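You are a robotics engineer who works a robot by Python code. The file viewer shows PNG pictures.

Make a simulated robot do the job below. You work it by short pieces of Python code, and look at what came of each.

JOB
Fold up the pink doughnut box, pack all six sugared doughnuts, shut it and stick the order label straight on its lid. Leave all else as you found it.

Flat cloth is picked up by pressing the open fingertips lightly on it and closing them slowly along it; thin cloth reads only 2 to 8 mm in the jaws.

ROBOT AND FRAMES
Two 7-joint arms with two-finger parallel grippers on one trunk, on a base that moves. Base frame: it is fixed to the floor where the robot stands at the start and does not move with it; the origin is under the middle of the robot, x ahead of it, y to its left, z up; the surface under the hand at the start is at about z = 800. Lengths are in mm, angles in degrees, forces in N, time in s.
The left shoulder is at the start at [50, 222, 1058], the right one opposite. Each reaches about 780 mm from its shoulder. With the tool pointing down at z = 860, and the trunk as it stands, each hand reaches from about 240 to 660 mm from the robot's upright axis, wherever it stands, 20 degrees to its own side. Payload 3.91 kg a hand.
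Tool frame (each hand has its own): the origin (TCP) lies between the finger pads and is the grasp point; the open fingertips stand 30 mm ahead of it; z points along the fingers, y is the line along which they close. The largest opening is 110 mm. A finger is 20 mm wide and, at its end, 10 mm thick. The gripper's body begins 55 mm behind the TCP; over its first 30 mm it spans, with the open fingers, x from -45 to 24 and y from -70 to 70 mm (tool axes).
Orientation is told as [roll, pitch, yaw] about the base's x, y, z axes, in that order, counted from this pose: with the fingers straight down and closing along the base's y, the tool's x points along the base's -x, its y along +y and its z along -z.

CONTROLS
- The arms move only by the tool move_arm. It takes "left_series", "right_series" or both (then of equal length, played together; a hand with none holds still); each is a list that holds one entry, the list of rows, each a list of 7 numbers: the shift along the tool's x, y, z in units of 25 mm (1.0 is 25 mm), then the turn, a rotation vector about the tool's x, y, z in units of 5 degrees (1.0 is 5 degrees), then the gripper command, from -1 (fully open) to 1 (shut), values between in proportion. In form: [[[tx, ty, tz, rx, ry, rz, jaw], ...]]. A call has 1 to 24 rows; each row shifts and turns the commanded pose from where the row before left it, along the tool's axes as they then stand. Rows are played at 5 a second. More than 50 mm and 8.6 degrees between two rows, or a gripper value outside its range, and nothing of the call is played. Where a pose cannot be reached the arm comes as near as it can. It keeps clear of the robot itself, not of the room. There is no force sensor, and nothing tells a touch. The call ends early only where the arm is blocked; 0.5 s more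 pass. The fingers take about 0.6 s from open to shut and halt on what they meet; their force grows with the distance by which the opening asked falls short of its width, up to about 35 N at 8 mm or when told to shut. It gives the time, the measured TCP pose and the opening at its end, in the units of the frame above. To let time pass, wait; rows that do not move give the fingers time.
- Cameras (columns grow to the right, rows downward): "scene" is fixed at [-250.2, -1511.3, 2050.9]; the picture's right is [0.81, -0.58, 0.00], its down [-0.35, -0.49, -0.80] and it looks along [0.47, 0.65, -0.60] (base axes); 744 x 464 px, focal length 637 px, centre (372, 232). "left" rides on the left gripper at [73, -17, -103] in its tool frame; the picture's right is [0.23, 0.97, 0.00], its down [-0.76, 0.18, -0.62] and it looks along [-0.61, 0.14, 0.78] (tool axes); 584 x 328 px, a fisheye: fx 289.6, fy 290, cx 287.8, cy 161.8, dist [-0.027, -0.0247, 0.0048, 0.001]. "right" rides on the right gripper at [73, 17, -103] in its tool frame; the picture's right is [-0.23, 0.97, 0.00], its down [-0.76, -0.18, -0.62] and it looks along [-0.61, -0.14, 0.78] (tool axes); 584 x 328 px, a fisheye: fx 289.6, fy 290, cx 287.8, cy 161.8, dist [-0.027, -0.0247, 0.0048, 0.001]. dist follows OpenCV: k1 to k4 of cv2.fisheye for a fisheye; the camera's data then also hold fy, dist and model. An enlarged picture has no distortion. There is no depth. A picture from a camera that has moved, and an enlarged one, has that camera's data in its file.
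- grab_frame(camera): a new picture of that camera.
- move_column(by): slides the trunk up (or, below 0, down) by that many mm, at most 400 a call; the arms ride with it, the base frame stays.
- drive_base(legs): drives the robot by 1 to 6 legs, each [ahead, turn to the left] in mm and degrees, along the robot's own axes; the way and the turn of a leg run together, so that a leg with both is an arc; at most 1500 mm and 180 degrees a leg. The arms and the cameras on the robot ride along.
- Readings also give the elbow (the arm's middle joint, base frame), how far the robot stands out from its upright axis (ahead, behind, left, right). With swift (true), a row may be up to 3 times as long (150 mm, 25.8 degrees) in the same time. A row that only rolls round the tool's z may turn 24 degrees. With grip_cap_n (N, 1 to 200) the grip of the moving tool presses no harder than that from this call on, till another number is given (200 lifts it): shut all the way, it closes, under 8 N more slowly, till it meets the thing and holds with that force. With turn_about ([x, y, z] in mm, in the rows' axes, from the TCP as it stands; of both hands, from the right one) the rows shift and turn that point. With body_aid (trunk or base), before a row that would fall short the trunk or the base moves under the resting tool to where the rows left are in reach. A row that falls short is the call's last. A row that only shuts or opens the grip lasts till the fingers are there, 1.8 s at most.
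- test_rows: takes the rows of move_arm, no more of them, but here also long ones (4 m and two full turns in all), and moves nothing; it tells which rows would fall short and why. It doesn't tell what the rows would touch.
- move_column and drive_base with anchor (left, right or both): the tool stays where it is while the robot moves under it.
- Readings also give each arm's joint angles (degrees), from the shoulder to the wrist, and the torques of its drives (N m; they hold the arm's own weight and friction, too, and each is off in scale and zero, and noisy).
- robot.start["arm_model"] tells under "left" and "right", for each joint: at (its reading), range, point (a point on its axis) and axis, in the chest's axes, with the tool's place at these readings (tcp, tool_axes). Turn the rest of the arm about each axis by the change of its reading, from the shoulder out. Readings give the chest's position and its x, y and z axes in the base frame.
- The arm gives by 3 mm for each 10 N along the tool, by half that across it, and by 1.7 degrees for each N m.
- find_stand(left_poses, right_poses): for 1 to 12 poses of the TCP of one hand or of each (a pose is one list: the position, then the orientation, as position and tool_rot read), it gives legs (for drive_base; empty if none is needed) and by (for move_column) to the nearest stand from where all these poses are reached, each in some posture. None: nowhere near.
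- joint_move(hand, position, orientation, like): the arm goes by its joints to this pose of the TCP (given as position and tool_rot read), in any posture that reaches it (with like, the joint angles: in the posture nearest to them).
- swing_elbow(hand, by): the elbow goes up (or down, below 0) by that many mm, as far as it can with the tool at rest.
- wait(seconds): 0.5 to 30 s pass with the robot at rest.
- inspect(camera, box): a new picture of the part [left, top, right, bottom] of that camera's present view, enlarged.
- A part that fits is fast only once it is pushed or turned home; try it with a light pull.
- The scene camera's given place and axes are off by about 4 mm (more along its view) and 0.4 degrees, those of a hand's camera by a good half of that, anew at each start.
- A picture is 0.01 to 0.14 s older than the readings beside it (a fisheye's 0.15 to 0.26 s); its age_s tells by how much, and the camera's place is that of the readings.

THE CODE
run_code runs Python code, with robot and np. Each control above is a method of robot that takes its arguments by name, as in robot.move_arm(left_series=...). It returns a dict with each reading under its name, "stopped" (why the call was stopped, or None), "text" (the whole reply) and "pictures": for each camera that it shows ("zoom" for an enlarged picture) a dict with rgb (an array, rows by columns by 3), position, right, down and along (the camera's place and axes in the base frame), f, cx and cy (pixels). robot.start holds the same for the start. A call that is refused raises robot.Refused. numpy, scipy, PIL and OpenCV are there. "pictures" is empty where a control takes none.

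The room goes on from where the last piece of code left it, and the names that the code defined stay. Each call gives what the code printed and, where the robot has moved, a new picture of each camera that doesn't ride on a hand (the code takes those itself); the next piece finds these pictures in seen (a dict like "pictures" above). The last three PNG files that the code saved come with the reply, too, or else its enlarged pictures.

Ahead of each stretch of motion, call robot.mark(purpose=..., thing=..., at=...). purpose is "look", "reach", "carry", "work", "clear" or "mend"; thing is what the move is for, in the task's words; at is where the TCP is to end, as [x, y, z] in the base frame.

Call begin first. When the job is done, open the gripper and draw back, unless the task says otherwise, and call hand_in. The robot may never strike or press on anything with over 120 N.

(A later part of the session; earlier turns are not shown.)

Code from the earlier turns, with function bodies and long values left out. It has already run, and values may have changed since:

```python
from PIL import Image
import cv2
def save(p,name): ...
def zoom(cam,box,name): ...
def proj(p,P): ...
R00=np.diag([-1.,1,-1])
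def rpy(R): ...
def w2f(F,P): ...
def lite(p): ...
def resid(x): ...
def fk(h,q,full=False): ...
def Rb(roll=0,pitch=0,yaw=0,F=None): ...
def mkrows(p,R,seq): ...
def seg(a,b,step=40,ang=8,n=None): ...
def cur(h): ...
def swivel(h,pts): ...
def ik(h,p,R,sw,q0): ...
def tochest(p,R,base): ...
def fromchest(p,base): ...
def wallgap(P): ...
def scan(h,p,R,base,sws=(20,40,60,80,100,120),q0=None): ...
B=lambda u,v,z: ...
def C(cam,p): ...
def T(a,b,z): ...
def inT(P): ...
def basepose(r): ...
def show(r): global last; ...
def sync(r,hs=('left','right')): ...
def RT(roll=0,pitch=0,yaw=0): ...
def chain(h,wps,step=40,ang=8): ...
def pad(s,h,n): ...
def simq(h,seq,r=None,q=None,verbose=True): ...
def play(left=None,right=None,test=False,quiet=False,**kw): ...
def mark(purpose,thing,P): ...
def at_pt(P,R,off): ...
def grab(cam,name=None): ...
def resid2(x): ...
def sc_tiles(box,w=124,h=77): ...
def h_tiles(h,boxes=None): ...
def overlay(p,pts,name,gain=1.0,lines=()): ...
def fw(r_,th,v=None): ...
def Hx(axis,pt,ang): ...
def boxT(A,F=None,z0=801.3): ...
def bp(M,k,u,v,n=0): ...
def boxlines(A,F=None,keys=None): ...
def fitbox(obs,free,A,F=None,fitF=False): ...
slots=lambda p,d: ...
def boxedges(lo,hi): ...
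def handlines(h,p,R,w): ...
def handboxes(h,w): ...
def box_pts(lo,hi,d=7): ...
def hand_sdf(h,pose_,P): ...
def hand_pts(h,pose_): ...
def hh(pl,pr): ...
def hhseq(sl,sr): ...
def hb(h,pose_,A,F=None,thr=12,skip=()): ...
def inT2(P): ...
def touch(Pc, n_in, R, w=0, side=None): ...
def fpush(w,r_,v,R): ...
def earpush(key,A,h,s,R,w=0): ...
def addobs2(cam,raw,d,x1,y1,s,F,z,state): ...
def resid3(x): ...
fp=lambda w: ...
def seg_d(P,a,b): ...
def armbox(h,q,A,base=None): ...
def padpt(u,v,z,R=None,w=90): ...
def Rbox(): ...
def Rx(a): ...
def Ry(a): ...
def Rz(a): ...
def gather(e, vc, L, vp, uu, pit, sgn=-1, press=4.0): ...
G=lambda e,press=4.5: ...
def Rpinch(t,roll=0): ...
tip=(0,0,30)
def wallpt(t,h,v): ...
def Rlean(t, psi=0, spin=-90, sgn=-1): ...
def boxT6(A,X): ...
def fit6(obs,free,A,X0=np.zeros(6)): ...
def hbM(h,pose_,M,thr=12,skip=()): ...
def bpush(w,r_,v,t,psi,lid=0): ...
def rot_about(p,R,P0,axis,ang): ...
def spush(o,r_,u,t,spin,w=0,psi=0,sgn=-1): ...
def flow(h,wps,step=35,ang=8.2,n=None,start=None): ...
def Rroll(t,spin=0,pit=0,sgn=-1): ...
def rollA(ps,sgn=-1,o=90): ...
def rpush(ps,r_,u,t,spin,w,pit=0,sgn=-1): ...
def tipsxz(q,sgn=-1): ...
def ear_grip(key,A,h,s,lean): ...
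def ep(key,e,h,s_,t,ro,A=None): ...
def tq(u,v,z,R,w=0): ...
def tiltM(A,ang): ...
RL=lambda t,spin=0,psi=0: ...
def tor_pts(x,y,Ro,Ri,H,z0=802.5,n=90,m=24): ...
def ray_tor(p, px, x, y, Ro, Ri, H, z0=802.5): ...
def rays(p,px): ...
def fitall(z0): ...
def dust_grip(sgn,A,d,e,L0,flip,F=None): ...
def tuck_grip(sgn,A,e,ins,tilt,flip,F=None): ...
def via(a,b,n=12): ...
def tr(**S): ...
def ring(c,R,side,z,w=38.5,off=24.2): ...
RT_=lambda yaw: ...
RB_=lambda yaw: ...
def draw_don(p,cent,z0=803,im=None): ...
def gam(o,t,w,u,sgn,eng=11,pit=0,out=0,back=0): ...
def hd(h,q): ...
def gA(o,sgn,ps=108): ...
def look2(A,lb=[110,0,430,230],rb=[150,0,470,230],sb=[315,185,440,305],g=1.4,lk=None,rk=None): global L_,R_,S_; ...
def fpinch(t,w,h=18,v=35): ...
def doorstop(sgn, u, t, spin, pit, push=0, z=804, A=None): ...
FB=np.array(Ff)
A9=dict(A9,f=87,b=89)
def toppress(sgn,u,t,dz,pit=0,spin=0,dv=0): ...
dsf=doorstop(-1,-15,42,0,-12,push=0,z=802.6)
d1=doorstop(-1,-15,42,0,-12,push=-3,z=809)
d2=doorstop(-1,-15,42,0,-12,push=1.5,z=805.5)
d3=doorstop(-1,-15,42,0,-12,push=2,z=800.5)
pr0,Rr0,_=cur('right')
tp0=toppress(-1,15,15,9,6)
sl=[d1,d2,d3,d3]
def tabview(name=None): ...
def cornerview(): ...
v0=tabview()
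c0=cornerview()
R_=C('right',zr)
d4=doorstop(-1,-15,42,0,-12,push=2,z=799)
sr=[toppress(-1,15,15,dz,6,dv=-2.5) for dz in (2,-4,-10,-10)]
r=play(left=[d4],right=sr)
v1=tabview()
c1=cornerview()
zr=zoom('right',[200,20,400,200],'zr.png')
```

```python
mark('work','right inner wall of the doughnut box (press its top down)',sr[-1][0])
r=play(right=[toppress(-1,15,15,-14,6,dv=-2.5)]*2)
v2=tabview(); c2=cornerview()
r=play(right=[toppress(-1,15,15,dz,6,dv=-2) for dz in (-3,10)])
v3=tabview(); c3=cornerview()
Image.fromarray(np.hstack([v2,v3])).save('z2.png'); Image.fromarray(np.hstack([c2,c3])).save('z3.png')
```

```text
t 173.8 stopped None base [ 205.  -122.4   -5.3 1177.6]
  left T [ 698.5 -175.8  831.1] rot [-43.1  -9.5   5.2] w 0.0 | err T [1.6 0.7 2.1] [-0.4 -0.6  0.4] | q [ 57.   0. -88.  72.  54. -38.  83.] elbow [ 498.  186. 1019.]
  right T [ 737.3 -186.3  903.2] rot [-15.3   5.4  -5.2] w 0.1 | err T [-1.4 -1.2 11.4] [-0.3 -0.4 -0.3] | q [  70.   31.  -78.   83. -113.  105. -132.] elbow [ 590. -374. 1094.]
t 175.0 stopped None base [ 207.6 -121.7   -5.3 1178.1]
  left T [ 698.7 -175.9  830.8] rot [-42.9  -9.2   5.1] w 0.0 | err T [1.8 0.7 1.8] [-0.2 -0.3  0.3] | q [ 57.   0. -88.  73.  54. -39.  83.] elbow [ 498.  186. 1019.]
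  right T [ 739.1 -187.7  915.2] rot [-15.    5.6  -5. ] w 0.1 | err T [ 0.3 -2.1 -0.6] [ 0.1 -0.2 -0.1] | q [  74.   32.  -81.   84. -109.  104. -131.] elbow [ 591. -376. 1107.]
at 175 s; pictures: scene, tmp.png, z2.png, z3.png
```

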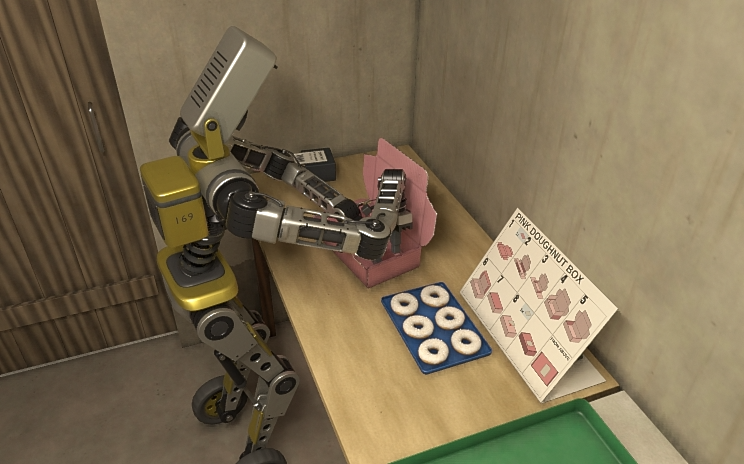

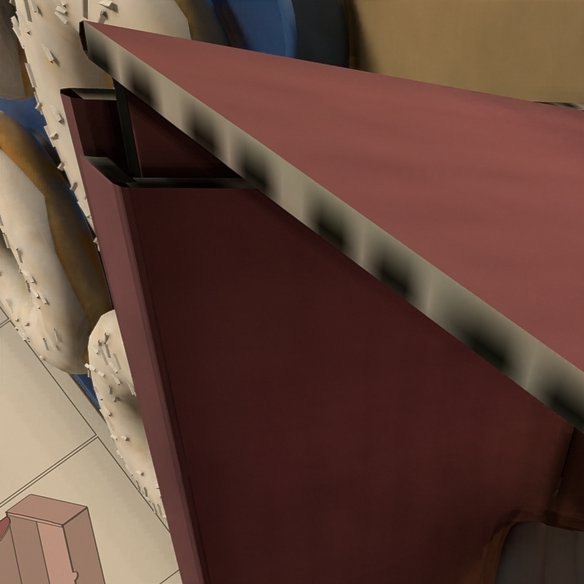

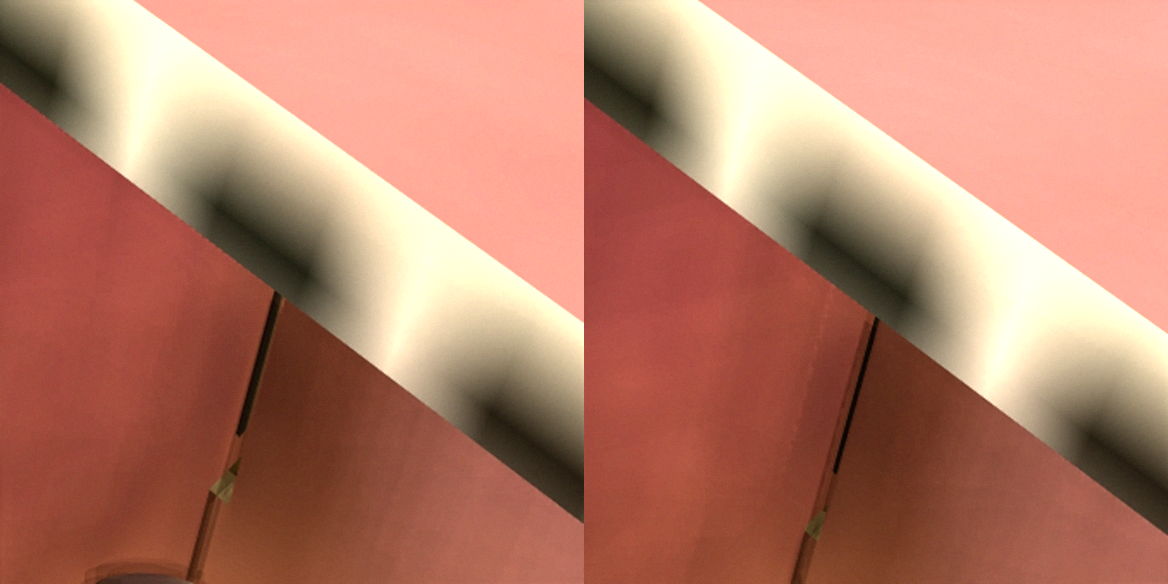

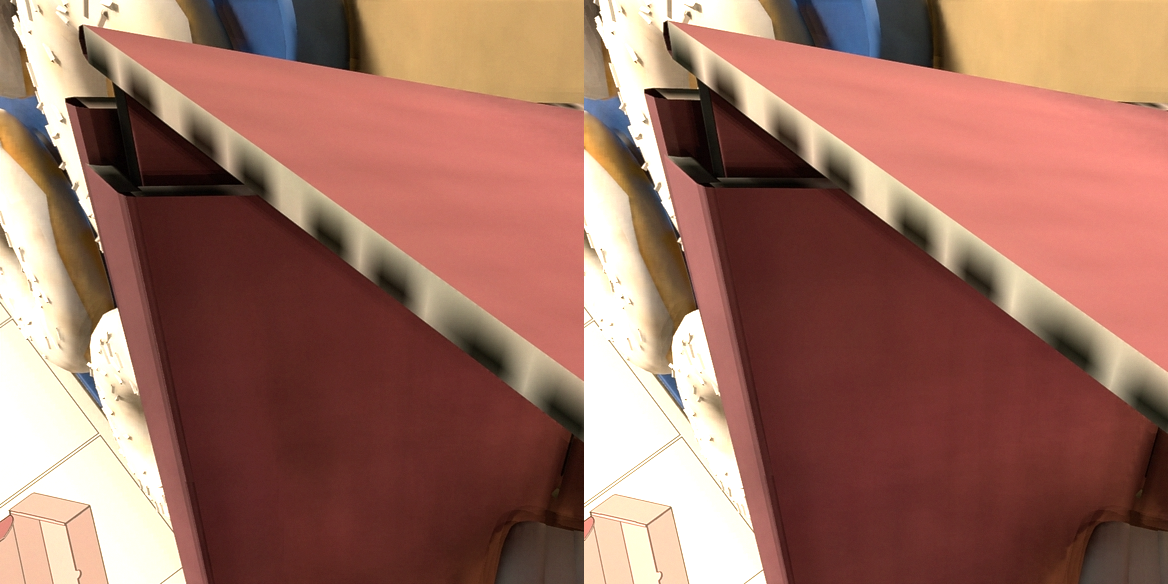

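```python
A10=dict(A9,f=87,b=85,efl=88,ebl=88); A11=dict(A10,**rollA(180,1)); A11.update(efl=90,ebl=90)
res=[]
ql=(B(31,137.4,851),Rroll(0,0,-2,1),9); qt=toppress(1,15,15,0,6,dv=-2)
for ud in (-25,-15,-5):
    for t in (35,42,50,58):
        for spin in (-90,-60,-45,-30,-15,0):
            for pit in (-20,-12,0):
                q=doorstop(1,ud,t,spin,pit,z=802.6); c=hb('right',q,A11,thr=30,skip=('il','sl','ol','efl','ebl'))
                m=min([x[2] for x in c if not (x[0][:3] in('tip','fin') and x[1] in('base','table'))]+[30])
                if m>8: res.append((round(min(m,hh(ql,q)[0],hh(qt,q)[0]),1),ud,t,spin,pit,m))
res.sort(reverse=True)
for sp in (-90,-60,-45,-30,-15,0): print([r for r in res if r[3]==sp][:3])
for a in [r for r in res if r[0]>11][:8]:
    q=doorstop(1,*a[1:5],z=802.6); o=simq('right',via(cur('right'),q,14),verbose=False); print(a,o[-1][0].round(),o[-1][1].round())
```

```text
[(-2.9, -5, 42, -90, -12, 9.8), (-9.0, -25, 58, -90, 0, 12.2), (-9.0, -25, 50, -90, 0, 12.8)]
[(6.7, -5, 58, -60, 0, 15.8), (6.4, -15, 58, -60, 0, 15.8), (6.1, -25, 58, -60, 0, 8.5)]
[(4.5, -25, 58, -45, 0, 9.7), (-0.5, -5, 58, -45, 0, 9.7), (-0.5, -15, 58, -45, 0, 9.7)]
[(-0.1, -5, 50, -30, -12, 13.6), (-0.5, -25, 50, -30, 0, 19.1), (-3.0, -15, 50, -30, 0, 19.5)]
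[(2.8, -5, 35, -15, -20, 8.4), (1.2, -15, 50, -15, -12, 13.8), (1.0, -15, 42, -15, -12, 14.5)]
[(15.7, -25, 42, 0, -12, 17.5), (14.7, -5, 42, 0, -20, 14.7), (13.9, -15, 42, 0, -12, 20.0)]
(15.7, -25, 42, 0, -12, 17.5) [  43.   29.  -70.   98. -119.   47. -120.] [ 526. -370.  987.]
(14.7, -5, 42, 0, -20, 14.7) [  43.   29.  -71.   99. -131.   43. -110.] [ 523. -370.  983.]
(13.9, -15, 42, 0, -12, 20.0) [  44.   28.  -70.   96. -117.   47. -122.] [ 529. -365.  988.]
(11.1, -15, 50, 0, -12, 11.1) [  40.   29.  -67.   94. -108.   41. -132.] [ 514. -375.  977.]
at 175 s; pictures: none, as the robot has not moved
```

```python
p0,R0,_=cur('left'); pr0,Rr0,_=cur('right')
l_in=gam(49,52,44,0,1,10,out=8,back=36)
sl=[(p0+[0,0,4]+Rbox()[:,1]*3,R0,0)]
sl+=flow('left',[(p0-R0[:,2]*135,R0,6),(B(-12,175,958),Rroll(48,0,-4,1),36),(l_in[0]-l_in[1][:,2]*25,l_in[1],44),l_in],step=42,start=sl[-1])
pin=doorstop(1,-15,42,0,-12,push=-112,z=802.6)
sr=[cur('right')]*2+flow('right',[(B(5,-105,925),Rbox()@Rx(5)@Ry(-1)@R00,0),(pin[0]-pin[1][:,2]*75,pin[1],0),(pin[0]+[0,0,6],pin[1],0)],step=36)+[(pin[0]+[0,0,-5],pin[1],0)]
n=max(len(sl),len(sr)); ok=True
for i in range(n):
    a=sl[min(i,len(sl)-1)]; b=sr[min(i,len(sr)-1)]; ca=hb('left',a,A10,thr=12); cb=hb('right',b,A10,thr=12); d=hh(a,b)[0]
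    print(i,np.round(w2f(FB,a[0])),ca if i else '',np.round(w2f(FB,b[0])),cb if 1<i<len(sr)-2 else '',d)
play(left=sl,right=sr,test=True)
```

```text
0 [ -21. -103.  833.]  [  18. -124.  916.]  16.7
1 [-30. -77. 862.] [] [  18. -124.  916.]  22.1
2 [-38. -51. 891.] [] [  13. -117.  919.] [] 19.9
3 [-47. -25. 920.] [] [   9. -110.  922.] [] 35.0
4 [-44.  10. 932.] [] [   3. -103.  923.] [] 63.2
5 [-36.  49. 938.] [] [ -5. -94. 916.] [] 85.3
6 [-29.  88. 944.] [] [-13. -84. 909.] [] 109.5
7 [-21. 126. 950.] [] [-21. -74. 901.] [] 141.4
8 [-14. 165. 956.] [] [-30. -65. 894.] [] 177.1
9 [ -8. 200. 943.] [] [-36. -54. 884.] [('housing', 'sr', 9.4), ('housing', 'ir', 9.4)] 200.6
10 [ -2. 235. 924.] [] [-29. -31. 861.] [('housing', 'sr', 11.2), ('housing', 'ir', 11.2)] 212.2
11 [ -0. 228. 901.] [] [-21.  -8. 839.]  185.0
12 [ -0. 228. 901.] [] [-21.  -8. 828.]  188.3
 sim left qmin [ 54.   1. -88.  74.  53. -55.  18.] qmax [ 65.  57. -70. 110. 118. -39.  92.] elbow b [190. 422.] end elbow [ 362.  415. 1071.] sw 82 err 0.1
 sim right qmin [  41.   32.  -81.   84. -109.   44. -140.] qmax [  74.   56.  -62.  108.  -93.  104. -130.] elbow b [-488. -375.] end elbow [ 502. -444. 1015.] sw 73 err 0.2
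13 rows; every row is in reach
at 175 s; pictures: scene
```

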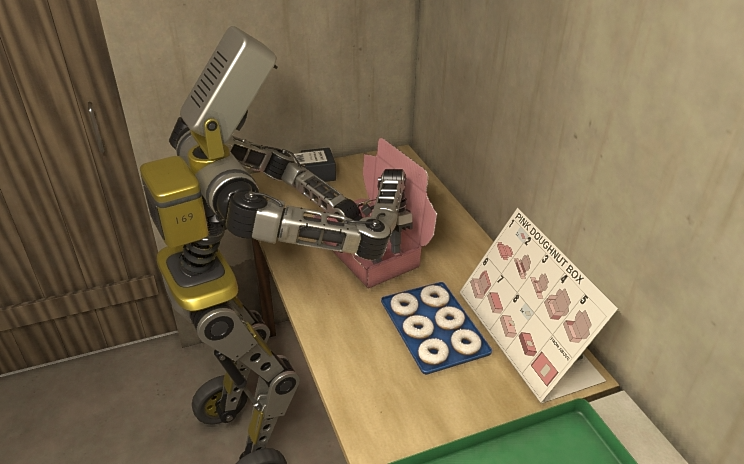

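```python
sr=[cur('right')]*2+flow('right',[(B(5,-105,927),Rbox()@Rx(5)@Ry(-1)@R00,0),(pin[0]-pin[1][:,2]*45+[0,0,38],pin[1],0),(pin[0]+[0,0,6],pin[1],0)],step=36)+[(pin[0]+[0,0,-5],pin[1],0)]
print(len(sr),min([x[2] for b in sr[2:-2] for x in hb('right',b,A10,thr=40)]),hhseq(sl,sr))
mark('clear','right wall of the doughnut box',sl[4][0])
play(left=sl[:5],right=sr[:5])
p=C('left',grab('left','l.png')); ims=[]
for u in (-48,48):
    c=proj(p,B(u,-133,803)); x,y=int(c[0]),int(np.clip(c[1],30,298)); print(c)
    z=zoom('left',[x-30,y-30,x+30,y+30],'tmp.png'); ims.append(cv2.convertScaleAbs(z['rgb'],alpha=2.2))
Image.fromarray(np.hstack(ims)).save('z2.png')
zr=zoom('right',[150,0,470,230],'zr.png'); save(p,'l.png')
```

```text
13 14.4 (16.7, 'L housing', 'R fin+', 0)
t 176.5 stopped None base [ 207.9 -122.1   -5.3 1178.6]
  left T [650.6 -66.2 931.7] rot [-42.9  -8.1   4. ] w 10.8 | err T [-1.1  0.3 -0. ] [ 0.5 -0.1  0. ] | q [ 64.  26. -82. 107.  61. -50.  87.] elbow [ 473.  311. 1061.]
  right T [ 720.3 -167.8  924.4] rot [ 6.6 -1.4 -3.7] w 0.1 | err T [ 0.  -0.4 -1.6] [ 0.   0.  -0.1] | q [  67.   43.  -71.   97. -103.   89. -131.] elbow [ 559. -430. 1096.]
[276.03  -0.44]
[258.95  77.44]
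at 176 s; pictures: scene, z2.png, zr.png, l.png
```

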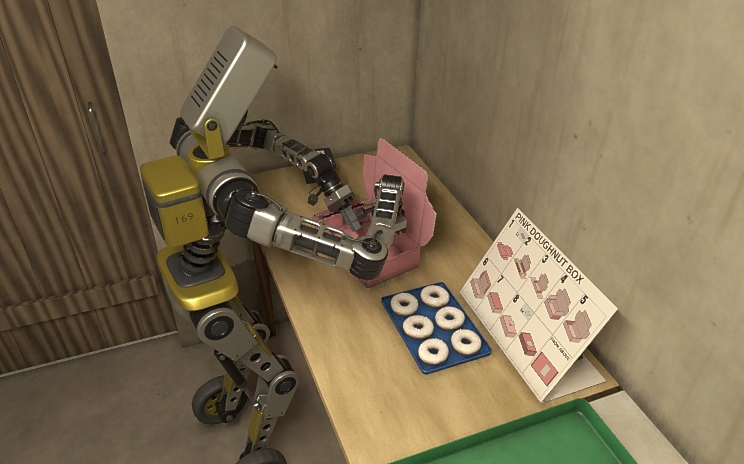

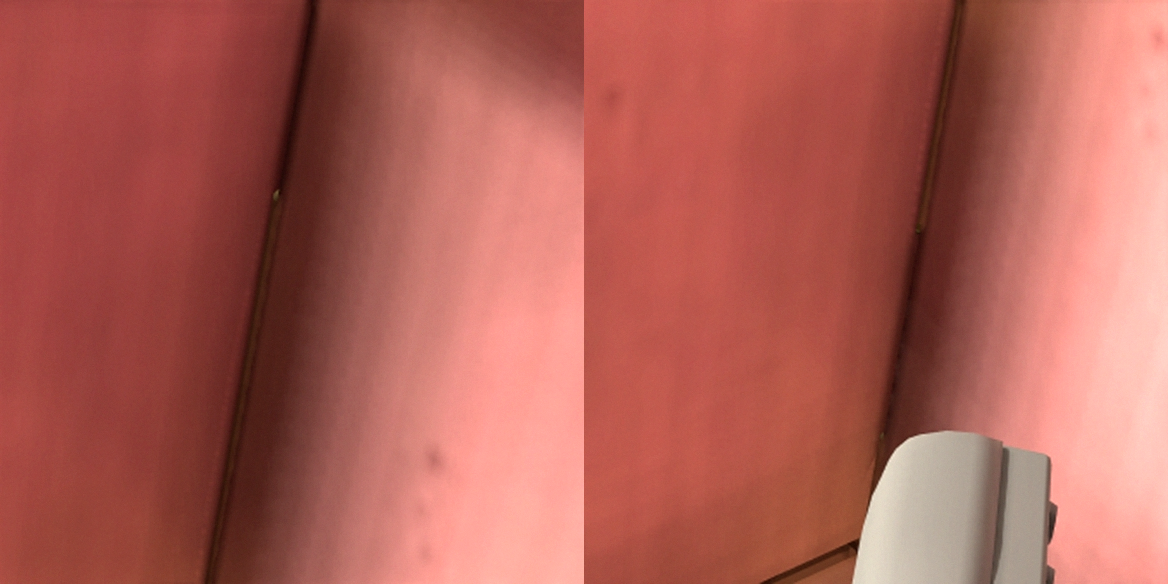

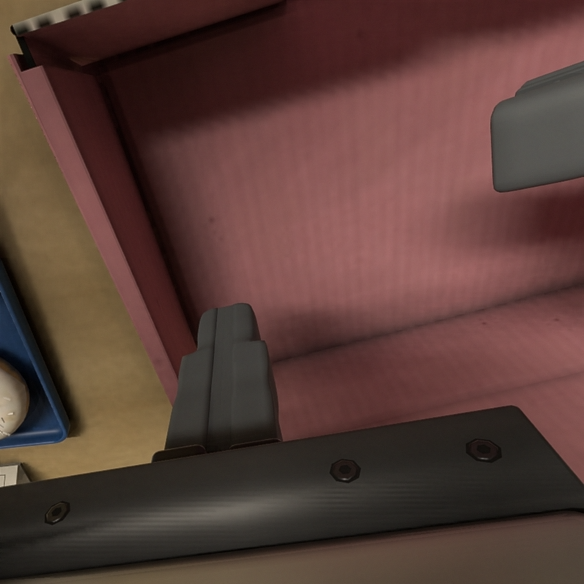

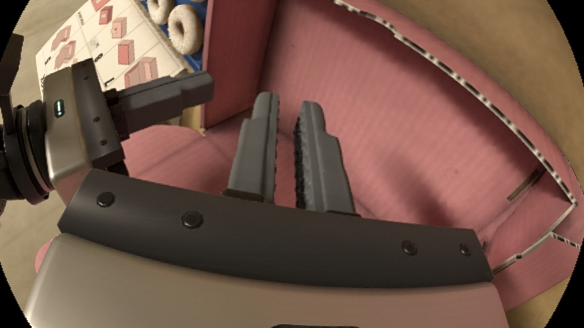

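```python
mark('mend','left side wall of the doughnut box (sprung open)',l_in[0])
play(left=sl[5:],right=sr[5:])
look2(A10,lb=[110,0,430,230],rb=[200,0,540,230],rk=['ol','il','sl','base','f','efl','ebl','b'],sb=[310,150,450,305])
```

```text
t 178.6 stopped None base [ 206.9 -122.5   -5.3 1179.2]
  left T [650.2 156.1 902. ] rot [-51.9  -0.2  -3.2] w 43.9 | err T [-1.7  1.   1. ] [ 0.1 -0.2  0.1] | q [ 52.  54. -68.  93. 117. -55.  19.] elbow [ 355.  413. 1067.]
  right T [678.8 -79.2 830.4] rot [ 43.   -9.1 -11.6] w 0.1 | err T [1.5 0.4 2.8] [ 0.3 -0.3 -0.1] | q [  41.   44.  -66.   99. -100.   44. -140.] elbow [ 503. -445. 1014.]
at 179 s; pictures: scene, zl.png, zr.png, zs.png
```

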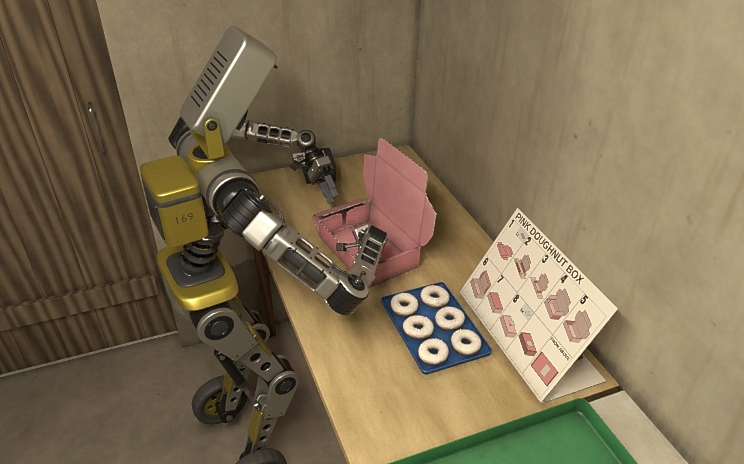

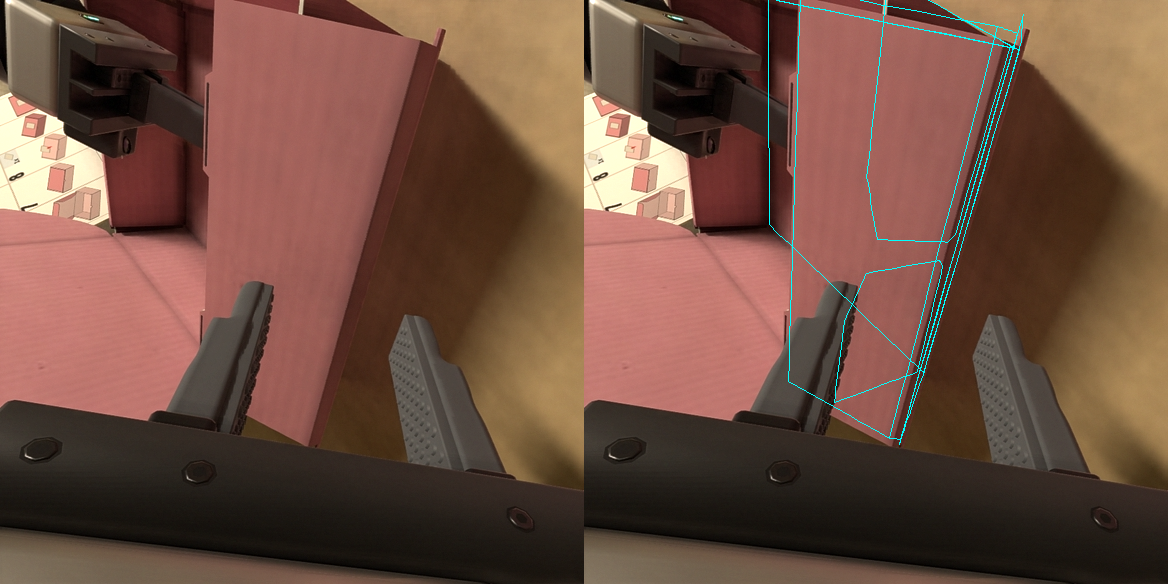

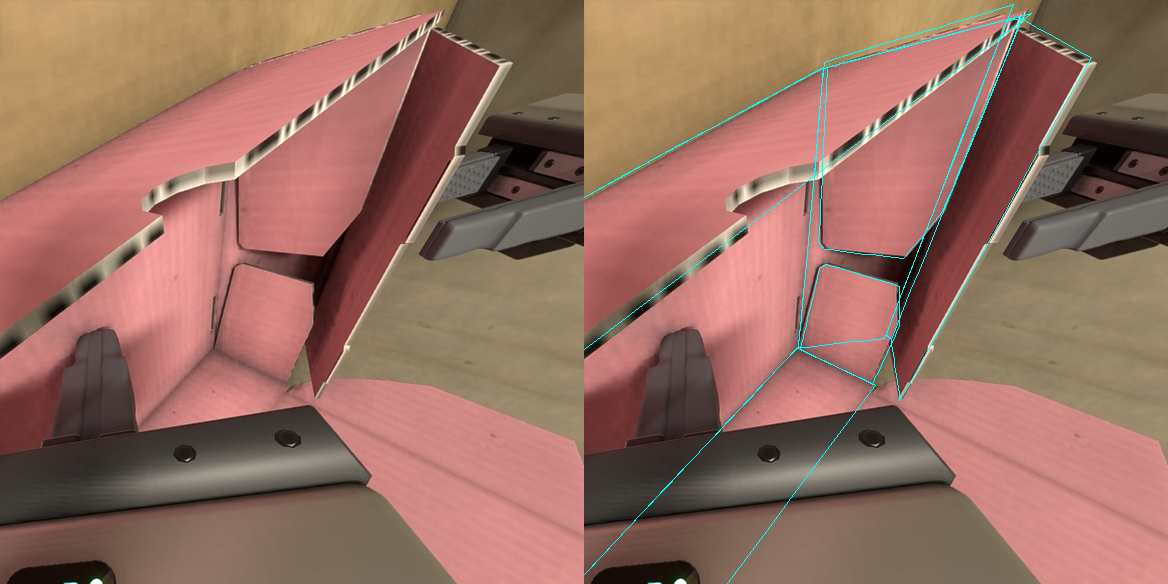

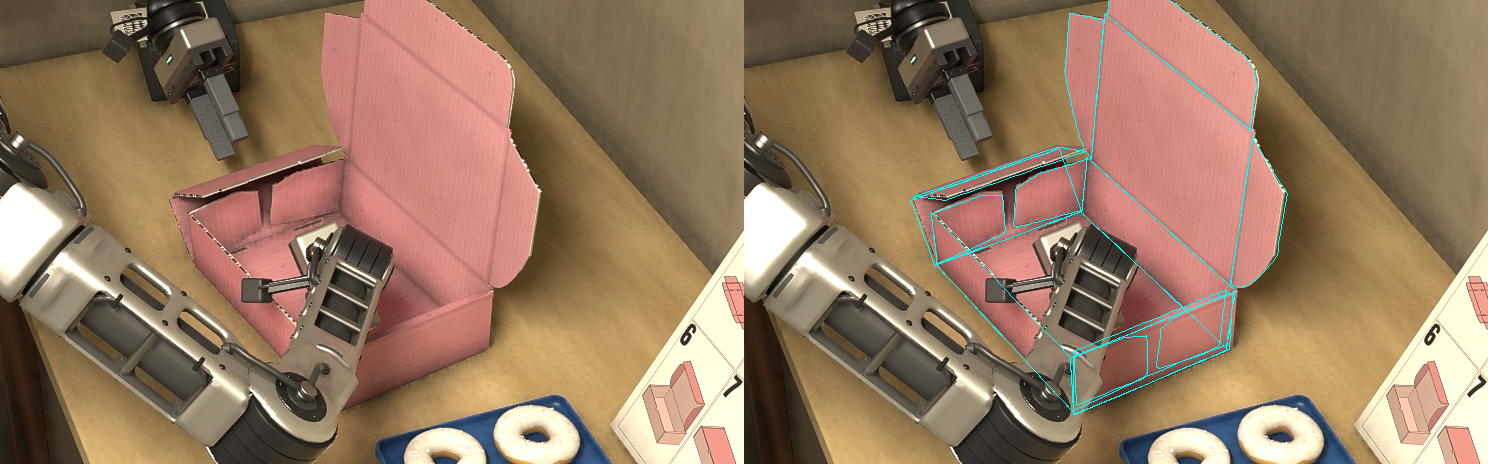

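```python
planGL=[(48,52,46,0,10,3),(56,46,54,0,11,0),(65,38,60,0,12,0),(74,30,62,0,13,0),(82,22,62,0,14,0),(89,16,63,0,15,0)]
GL=[gam(o,t,w,u,1,e,out=ou) for o,t,w,u,e,ou in planGL]
pr0,Rr0,_=cur('right'); print([hh(q,cur('right'))[0] for q in GL])
mark('mend','left side wall of the doughnut box',GL[-1][0])
play(left=GL,right=[(pr0+[0,0,-2],Rr0,0)])
A10=dict(A10,efl=90,ebl=90,ol=89,sl=56,il=52)
look2(A10,lb=[110,0,430,230],rb=[260,0,500,200],rk=['ol','il','base','f','efl','ebl','b'],sb=[310,185,400,250])
```

```text
[154.1, 137.6, 118.0, 102.0, 90.5, 80.5]
t 180.4 stopped None base [ 205.8 -122.    -5.3 1179.3]
  left T [671.9  51.4 898. ] rot [-15.6  -0.3  -3.2] w 62.9 | err T [-1.   0.7 -0.3] [ 0.4 -0.3  0.1] | q [ 75.  28. -88.  93.  82. -71.  66.] elbow [ 481.  324. 1108.]
  right T [678.1 -80.  829.1] rot [ 43.2  -9.2 -11.6] w 0.1 | err T [ 0.7 -0.5  3.5] [ 0.5 -0.4 -0.1] | q [  41.   44.  -66.   98. -100.   44. -140.] elbow [ 500. -441. 1016.]
at 180 s; pictures: scene, zl.png, zr.png, zs.png
```

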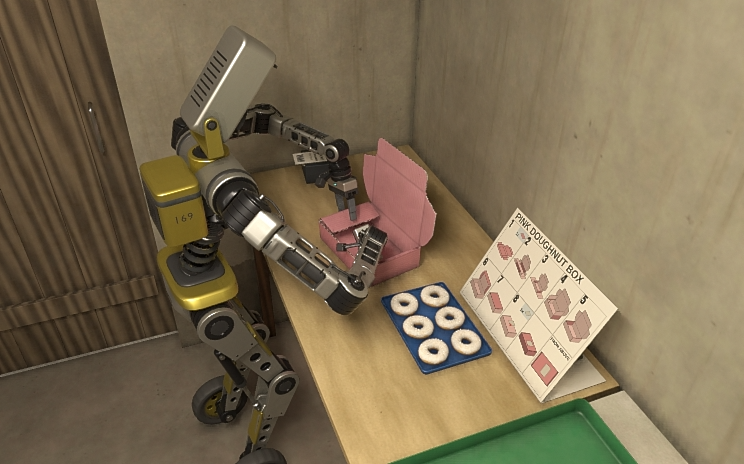

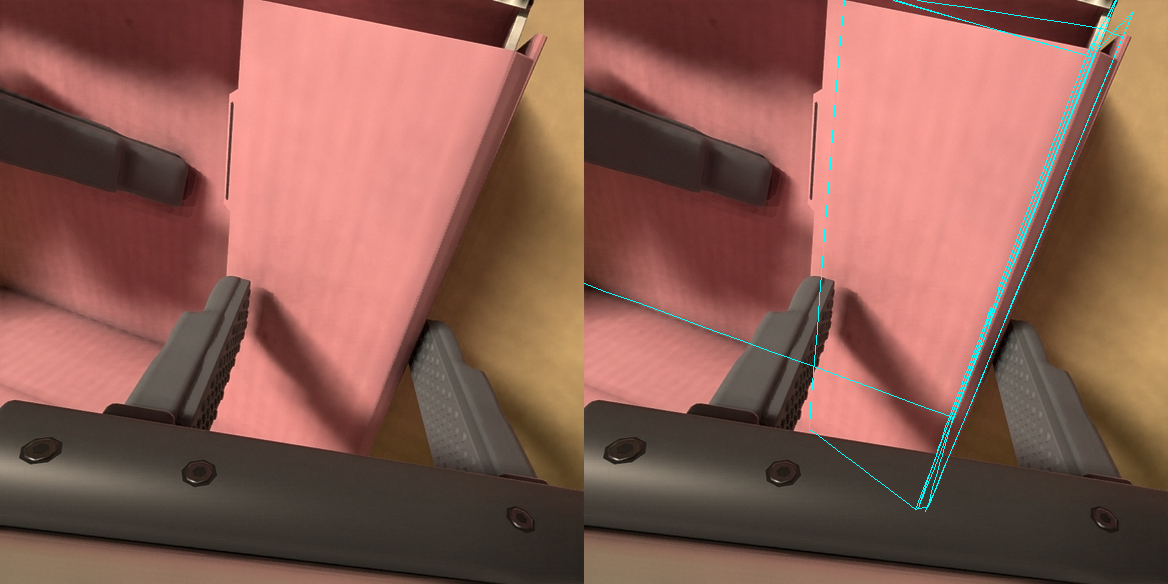

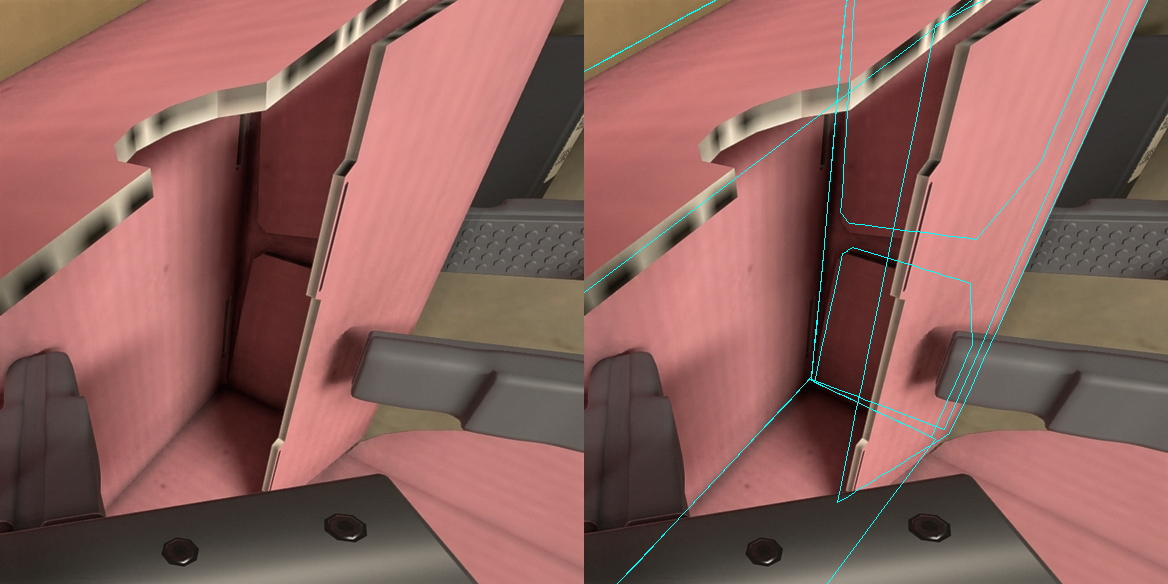

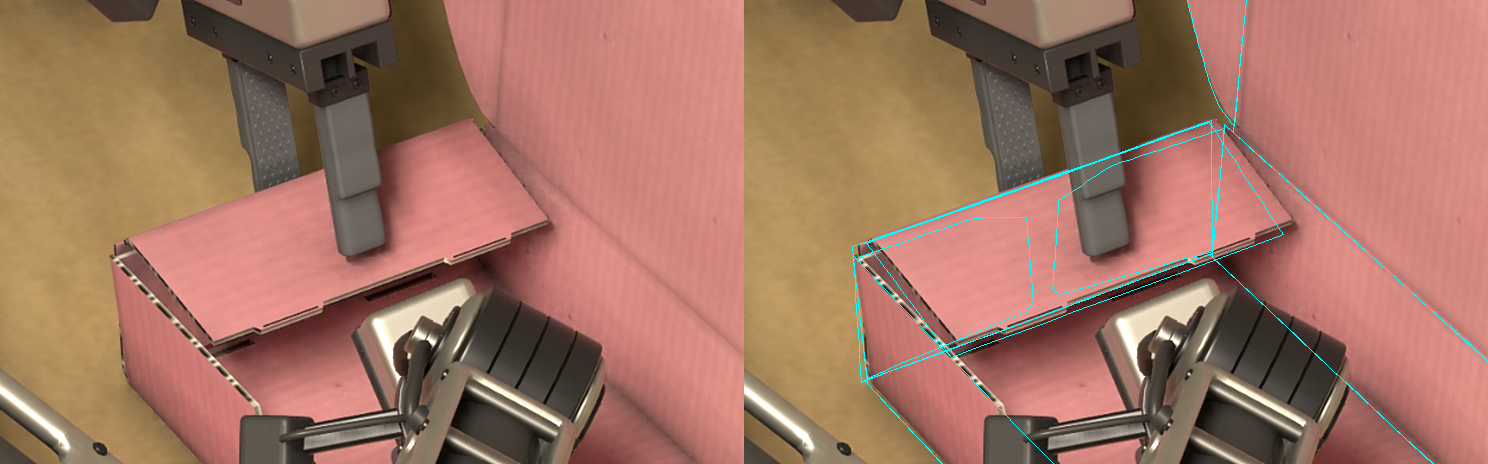

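```python
FB=FB+np.r_[Rbox()[:2,0]*3,0]
planL4=[(110,55,4,12,0,64,-3),(124,56,10,8,0,57,-3),(138,57,17,5,0,48,-3),(151,58,24,2,0,38,-3),(163,58,29,0,0,27,-2)]
Rv=Rroll(0,0,-2,1)
sl=chain('left',[rpush(*planL4[0],sgn=1)+(2,)])+[rpush(*a,sgn=1) for a in planL4[1:]]+[(B(30,142.4-w/2,851),Rv,w) for w in (19,13)]+[(B(30,137.0,851),Rv,7),(B(30,137.0,851),Rv,5),(B(30,137.0,851),Rv,5)]
n=len(sl)
e0=doorstop(1,-17,42,0,-12,push=-100,z=812); e1=doorstop(1,-17,42,0,-12,push=-14,z=813)
sr=[cur('right')]*(n-1)+[e0]+flow('right',[e1],step=32,start=e0)
print(hhseq(sl,sr),[hb('right',q,A11,thr=12,skip=('base',)) for q in sr[n-1:]])
play(left=sl,right=sr,test=True)
mark('mend','left inner wall of the doughnut box',sl[-1][0])
play(left=sl,right=sr)
A11=dict(A11,b=86)
zr=zoom('right',[150,0,470,230],'zr.png'); R_=C('right',zr)
Image.fromarray(np.hstack([cv2.convertScaleAbs(zr['rgb'],alpha=1.4),overlay(R_,[bp(boxT(A11),'base',u,132.9,1.3) for u in (-67,-30,0,30,67)],None,gain=1.4,lines=boxlines(A11,keys=['il','sl','base','f']))])).save('zr.png')
zl=zoom('left',[170,0,470,60],'zl.png'); L_=C('left',zl)
Image.fromarray(np.hstack([cv2.convertScaleAbs(zl['rgb'],alpha=1.6),overlay(L_,[],None,gain=1.6,lines=boxlines(A11,keys=['ol','il','sl','base','f']))])).save('zl.png')
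```

```text
(14.6, 'L housing', 'R housing', 13) [[], [], [], []]
 sim left qmin [ 75.  17. -95.  77.  76. -77.  64.] qmax [ 76.  27. -89.  91.  81. -71.  68.] elbow b [274. 320.] end elbow [ 507.  280. 1106.] sw 89 err 0.1
 sim right qmin [  41.   30.  -70.   97. -115.   45. -140.] qmax [  45.   44.  -66.  100. -100.   48. -123.] elbow b [-443. -377.] end elbow [ 529. -377.  996.] sw 63 err 0.0
14 rows; every row is in reach
t 183.8 stopped None base [ 206.5 -121.9   -5.3 1178.8]
  left T [701.9  72.5 852.1] rot [ 0.  -2.1 -3.3] w 8.9 | err T [-0.2 -0.3  1.1] [-0.  -0.1  0. ] | q [ 76.  18. -96.  78.  77. -76.  64.] elbow [ 507.  280. 1111.]
  right T [659.4  14.4 843.5] rot [ 42.6  -9.  -11.6] w 0.1 | err T [ 0.4 -2.3  0.5] [-0.1 -0.1 -0.2] | q [  45.   31.  -69.   98. -115.   48. -122.] elbow [ 528. -379.  994.]
at 184 s; pictures: scene, zr.png, zl.png
```

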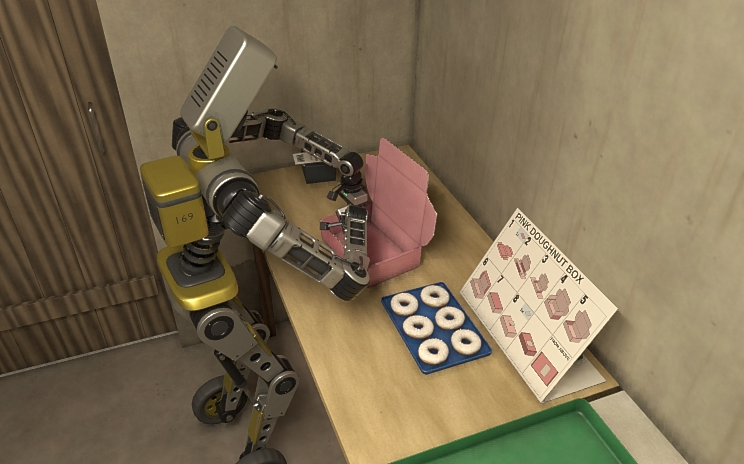

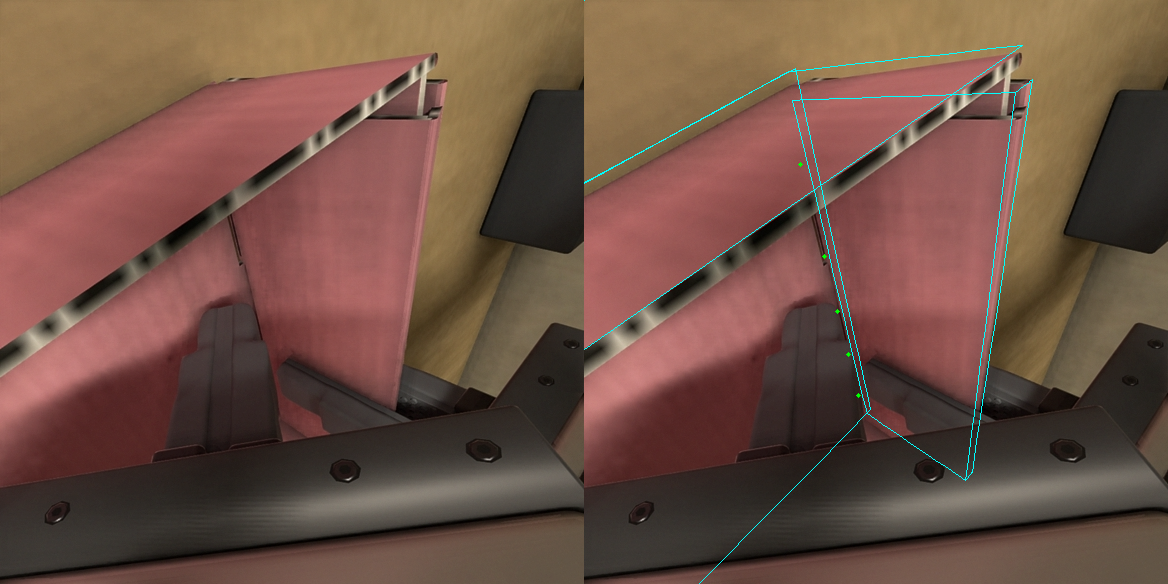

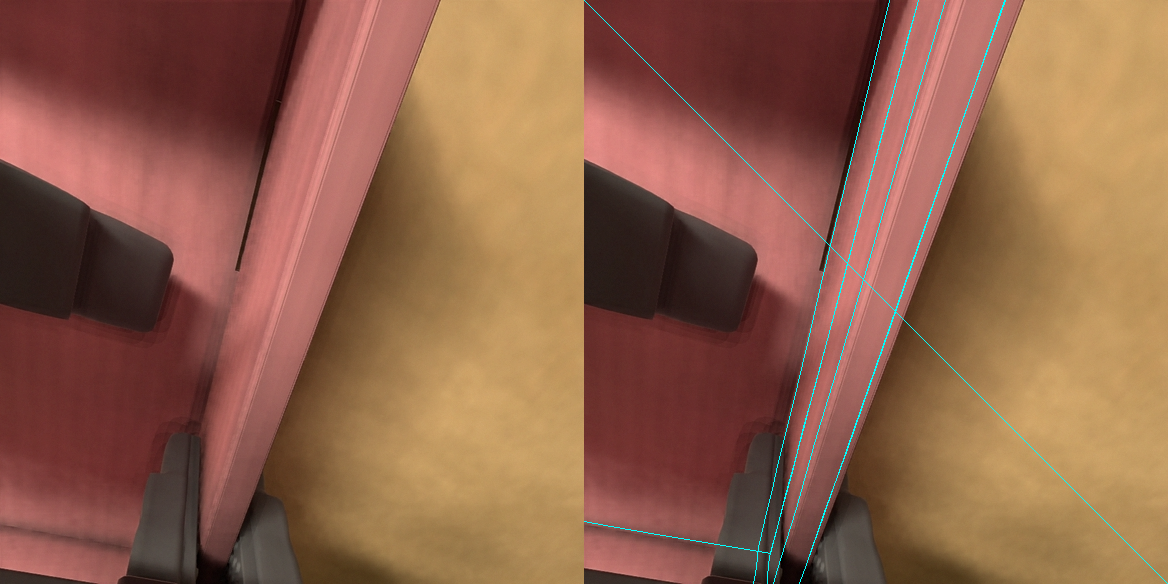

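```python
e2=doorstop(1,-17,42,0,-12,push=0,z=807); e3=doorstop(1,-17,42,0,-12,push=4,z=804); e4=doorstop(1,-17,42,0,-12,push=4,z=798)
p0,R0,_=cur('left'); tp0=toppress(1,16,15,8,6,dv=-0.5)
sr=[e2,e3,e4,e4]
sl=[cur('left')]*4+[(p0,R0,20)]*2+[(p0+[0,0,36],R0,20),(p0+[0,0,68],R0,20)]
sl+=flow('left',[tp0],start=sl[-1],n=3)+[tp0]
print(hhseq(sl,sr),[hb('left',q,A11,thr=12,skip=('ol','sl','il','ebl','efl')) for q in sl[5:]])
play(left=sl,right=sr,test=True)
mark('work','left inner wall of the doughnut box (press its top down)',tp0[0])
r=play(left=sl,right=sr)
def tabview2(h,sgn,u=-42,g=2.2):
    p=C(h,grab(h)); c=proj(p,B(u,sgn*133,803)); x,y=int(c[0]),max(int(c[1]),25)
    z=zoom(h,[x-25,y-25,x+25,y+25],'tmp.png'); return cv2.convertScaleAbs(z['rgb'],alpha=g)
def cornerview2():
    z=zoom('right',[330,0,510,60],'tmp.png'); return cv2.convertScaleAbs(z['rgb'],alpha=1.4)
v0=tabview2('right',1); c0=cornerview2()
Image.fromarray(np.hstack([v0,c0])).save('z2.png')
zl=zoom('left',[190,20,390,200],'zl.png')
```

```text
(9.7, 'L housing', 'R block', 1) [[], [], [], [], [], [], []]
 sim left qmin [ 76.   7. -97.  68.  77. -97.  64.] qmax [ 84.  20. -93.  83.  86. -76.  65.] elbow b [227. 290.] end elbow [ 533.  227. 1145.] sw 93 err 0.0
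 sim right qmin [  44.   27.  -71.   94. -117.   47. -122.] qmax [  45.   28.  -70.   96. -117.   48. -121.] elbow b [-365. -361.] end elbow [ 529. -361.  987.] sw 62 err 0.1
12 rows; every row is in reach
t 187.4 stopped None base [ 206.2 -121.6   -5.3 1176.5]
  left T [693.3  59.  914.8] rot [15.2  5.3 -1.9] w 0.0 | err T [-0.4 -0.   1. ] [ 0.1 -0.5 -0.1] | q [ 85.   7. -98.  69.  86. -97.  65.] elbow [ 533.  225. 1147.]
  right T [656.4  32.6 830.7] rot [ 42.9  -9.1 -11.7] w 0.1 | err T [ 0.9 -1.7  2.7] [ 0.2 -0.3 -0.2] | q [  44.   27.  -70.   95. -117.   47. -122.] elbow [ 531. -363.  985.]
at 187 s; pictures: scene, tmp.png, z2.png, zl.png
```

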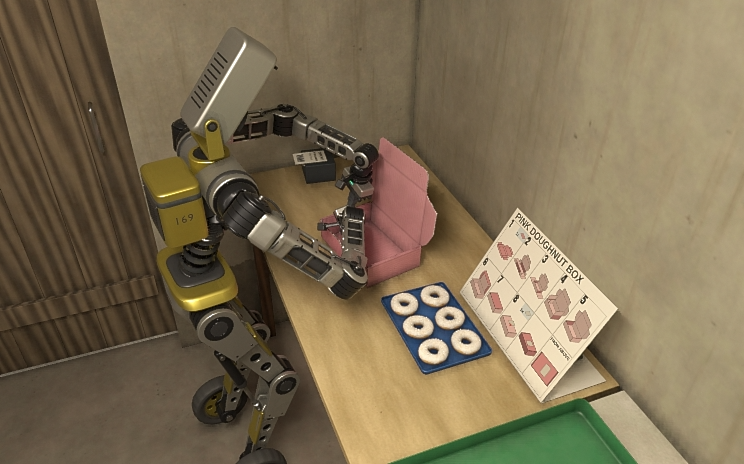

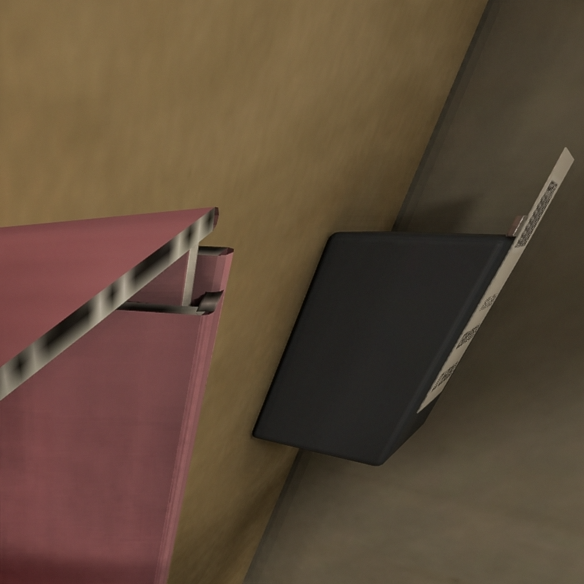

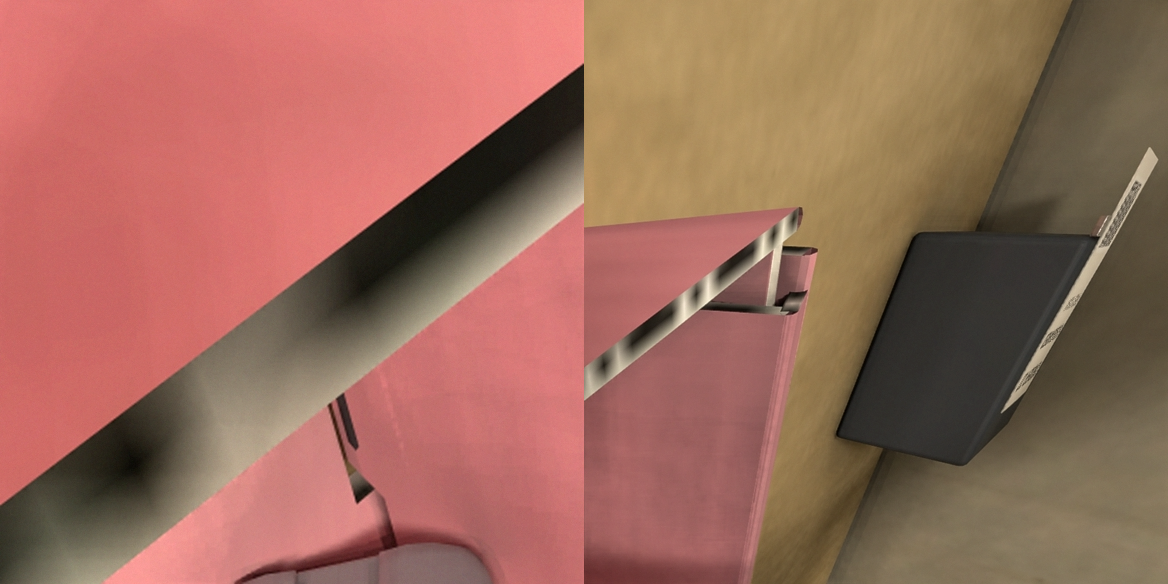

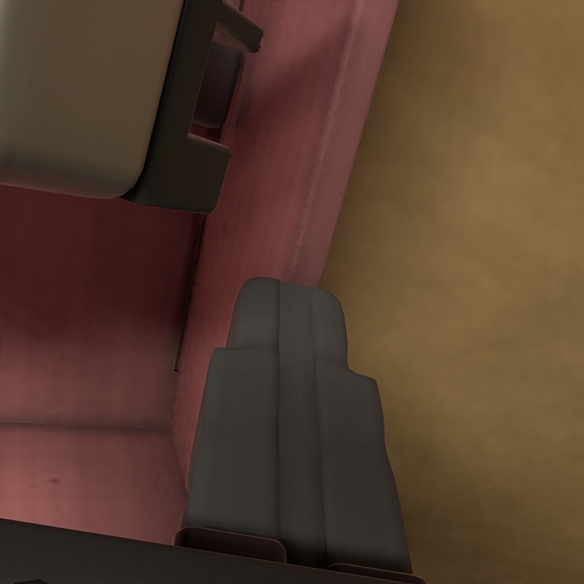

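```python
sl=[toppress(1,16,15,dz,6,dv=-1.5) for dz in (1,-7,-15,-15,-15)]
mark('work','left inner wall of the doughnut box (press its top down)',sl[-1][0])
r=play(left=sl)
v1=tabview2('right',1); c1=cornerview2()
r=play(left=[toppress(1,16,15,dz,6,dv=-1.5) for dz in (-3,12)])
v2=tabview2('right',1); c2=cornerview2()
Image.fromarray(np.hstack([v0,v1,v2])).save('z2.png'); Image.fromarray(np.hstack([c0[150:400,50:350],c1[150:400,50:350],c2[150:400,50:350]])).resize((1800,500)).save('z3.png')
zl=zoom('left',[190,20,390,200],'zl.png')
```

```text
t 188.6 stopped None base [ 205.8 -121.7   -5.3 1176.5]
  left T [693.7  56.  902.8] rot [15.8  5.1 -1.8] w 0.0 | err T [-0.2 -2.  12. ] [ 0.7 -0.7 -0.1] | q [ 83.   6. -98.  67.  85. -96.  65.] elbow [ 535.  222. 1138.]
  right T [656.3  32.7 831. ] rot [ 43.   -9.4 -11.8] w 0.1 | err T [ 0.8 -1.6  3. ] [ 0.3 -0.6 -0.3] | q [  44.   27.  -70.   95. -117.   47. -122.] elbow [ 530. -360.  984.]
t 189.5 stopped None base [ 206.8 -122.5   -5.3 1176.1]
  left T [692.9  56.7 916.5] rot [15.4  5.4 -1.8] w 0.0 | err T [-1.1 -1.3 -1.3] [ 0.3 -0.4 -0.1] | q [ 84.   7. -97.  69.  86. -97.  65.] elbow [ 535.  226. 1141.]
  right T [656.4  32.6 830.8] rot [ 42.9  -9.1 -11.7] w 0.1 | err T [ 0.9 -1.7  2.8] [ 0.2 -0.3 -0.2] | q [  44.   27.  -70.   95. -117.   47. -122.] elbow [ 531. -364.  988.]
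at 189 s; pictures: scene, z2.png, z3.png, zl.png
```

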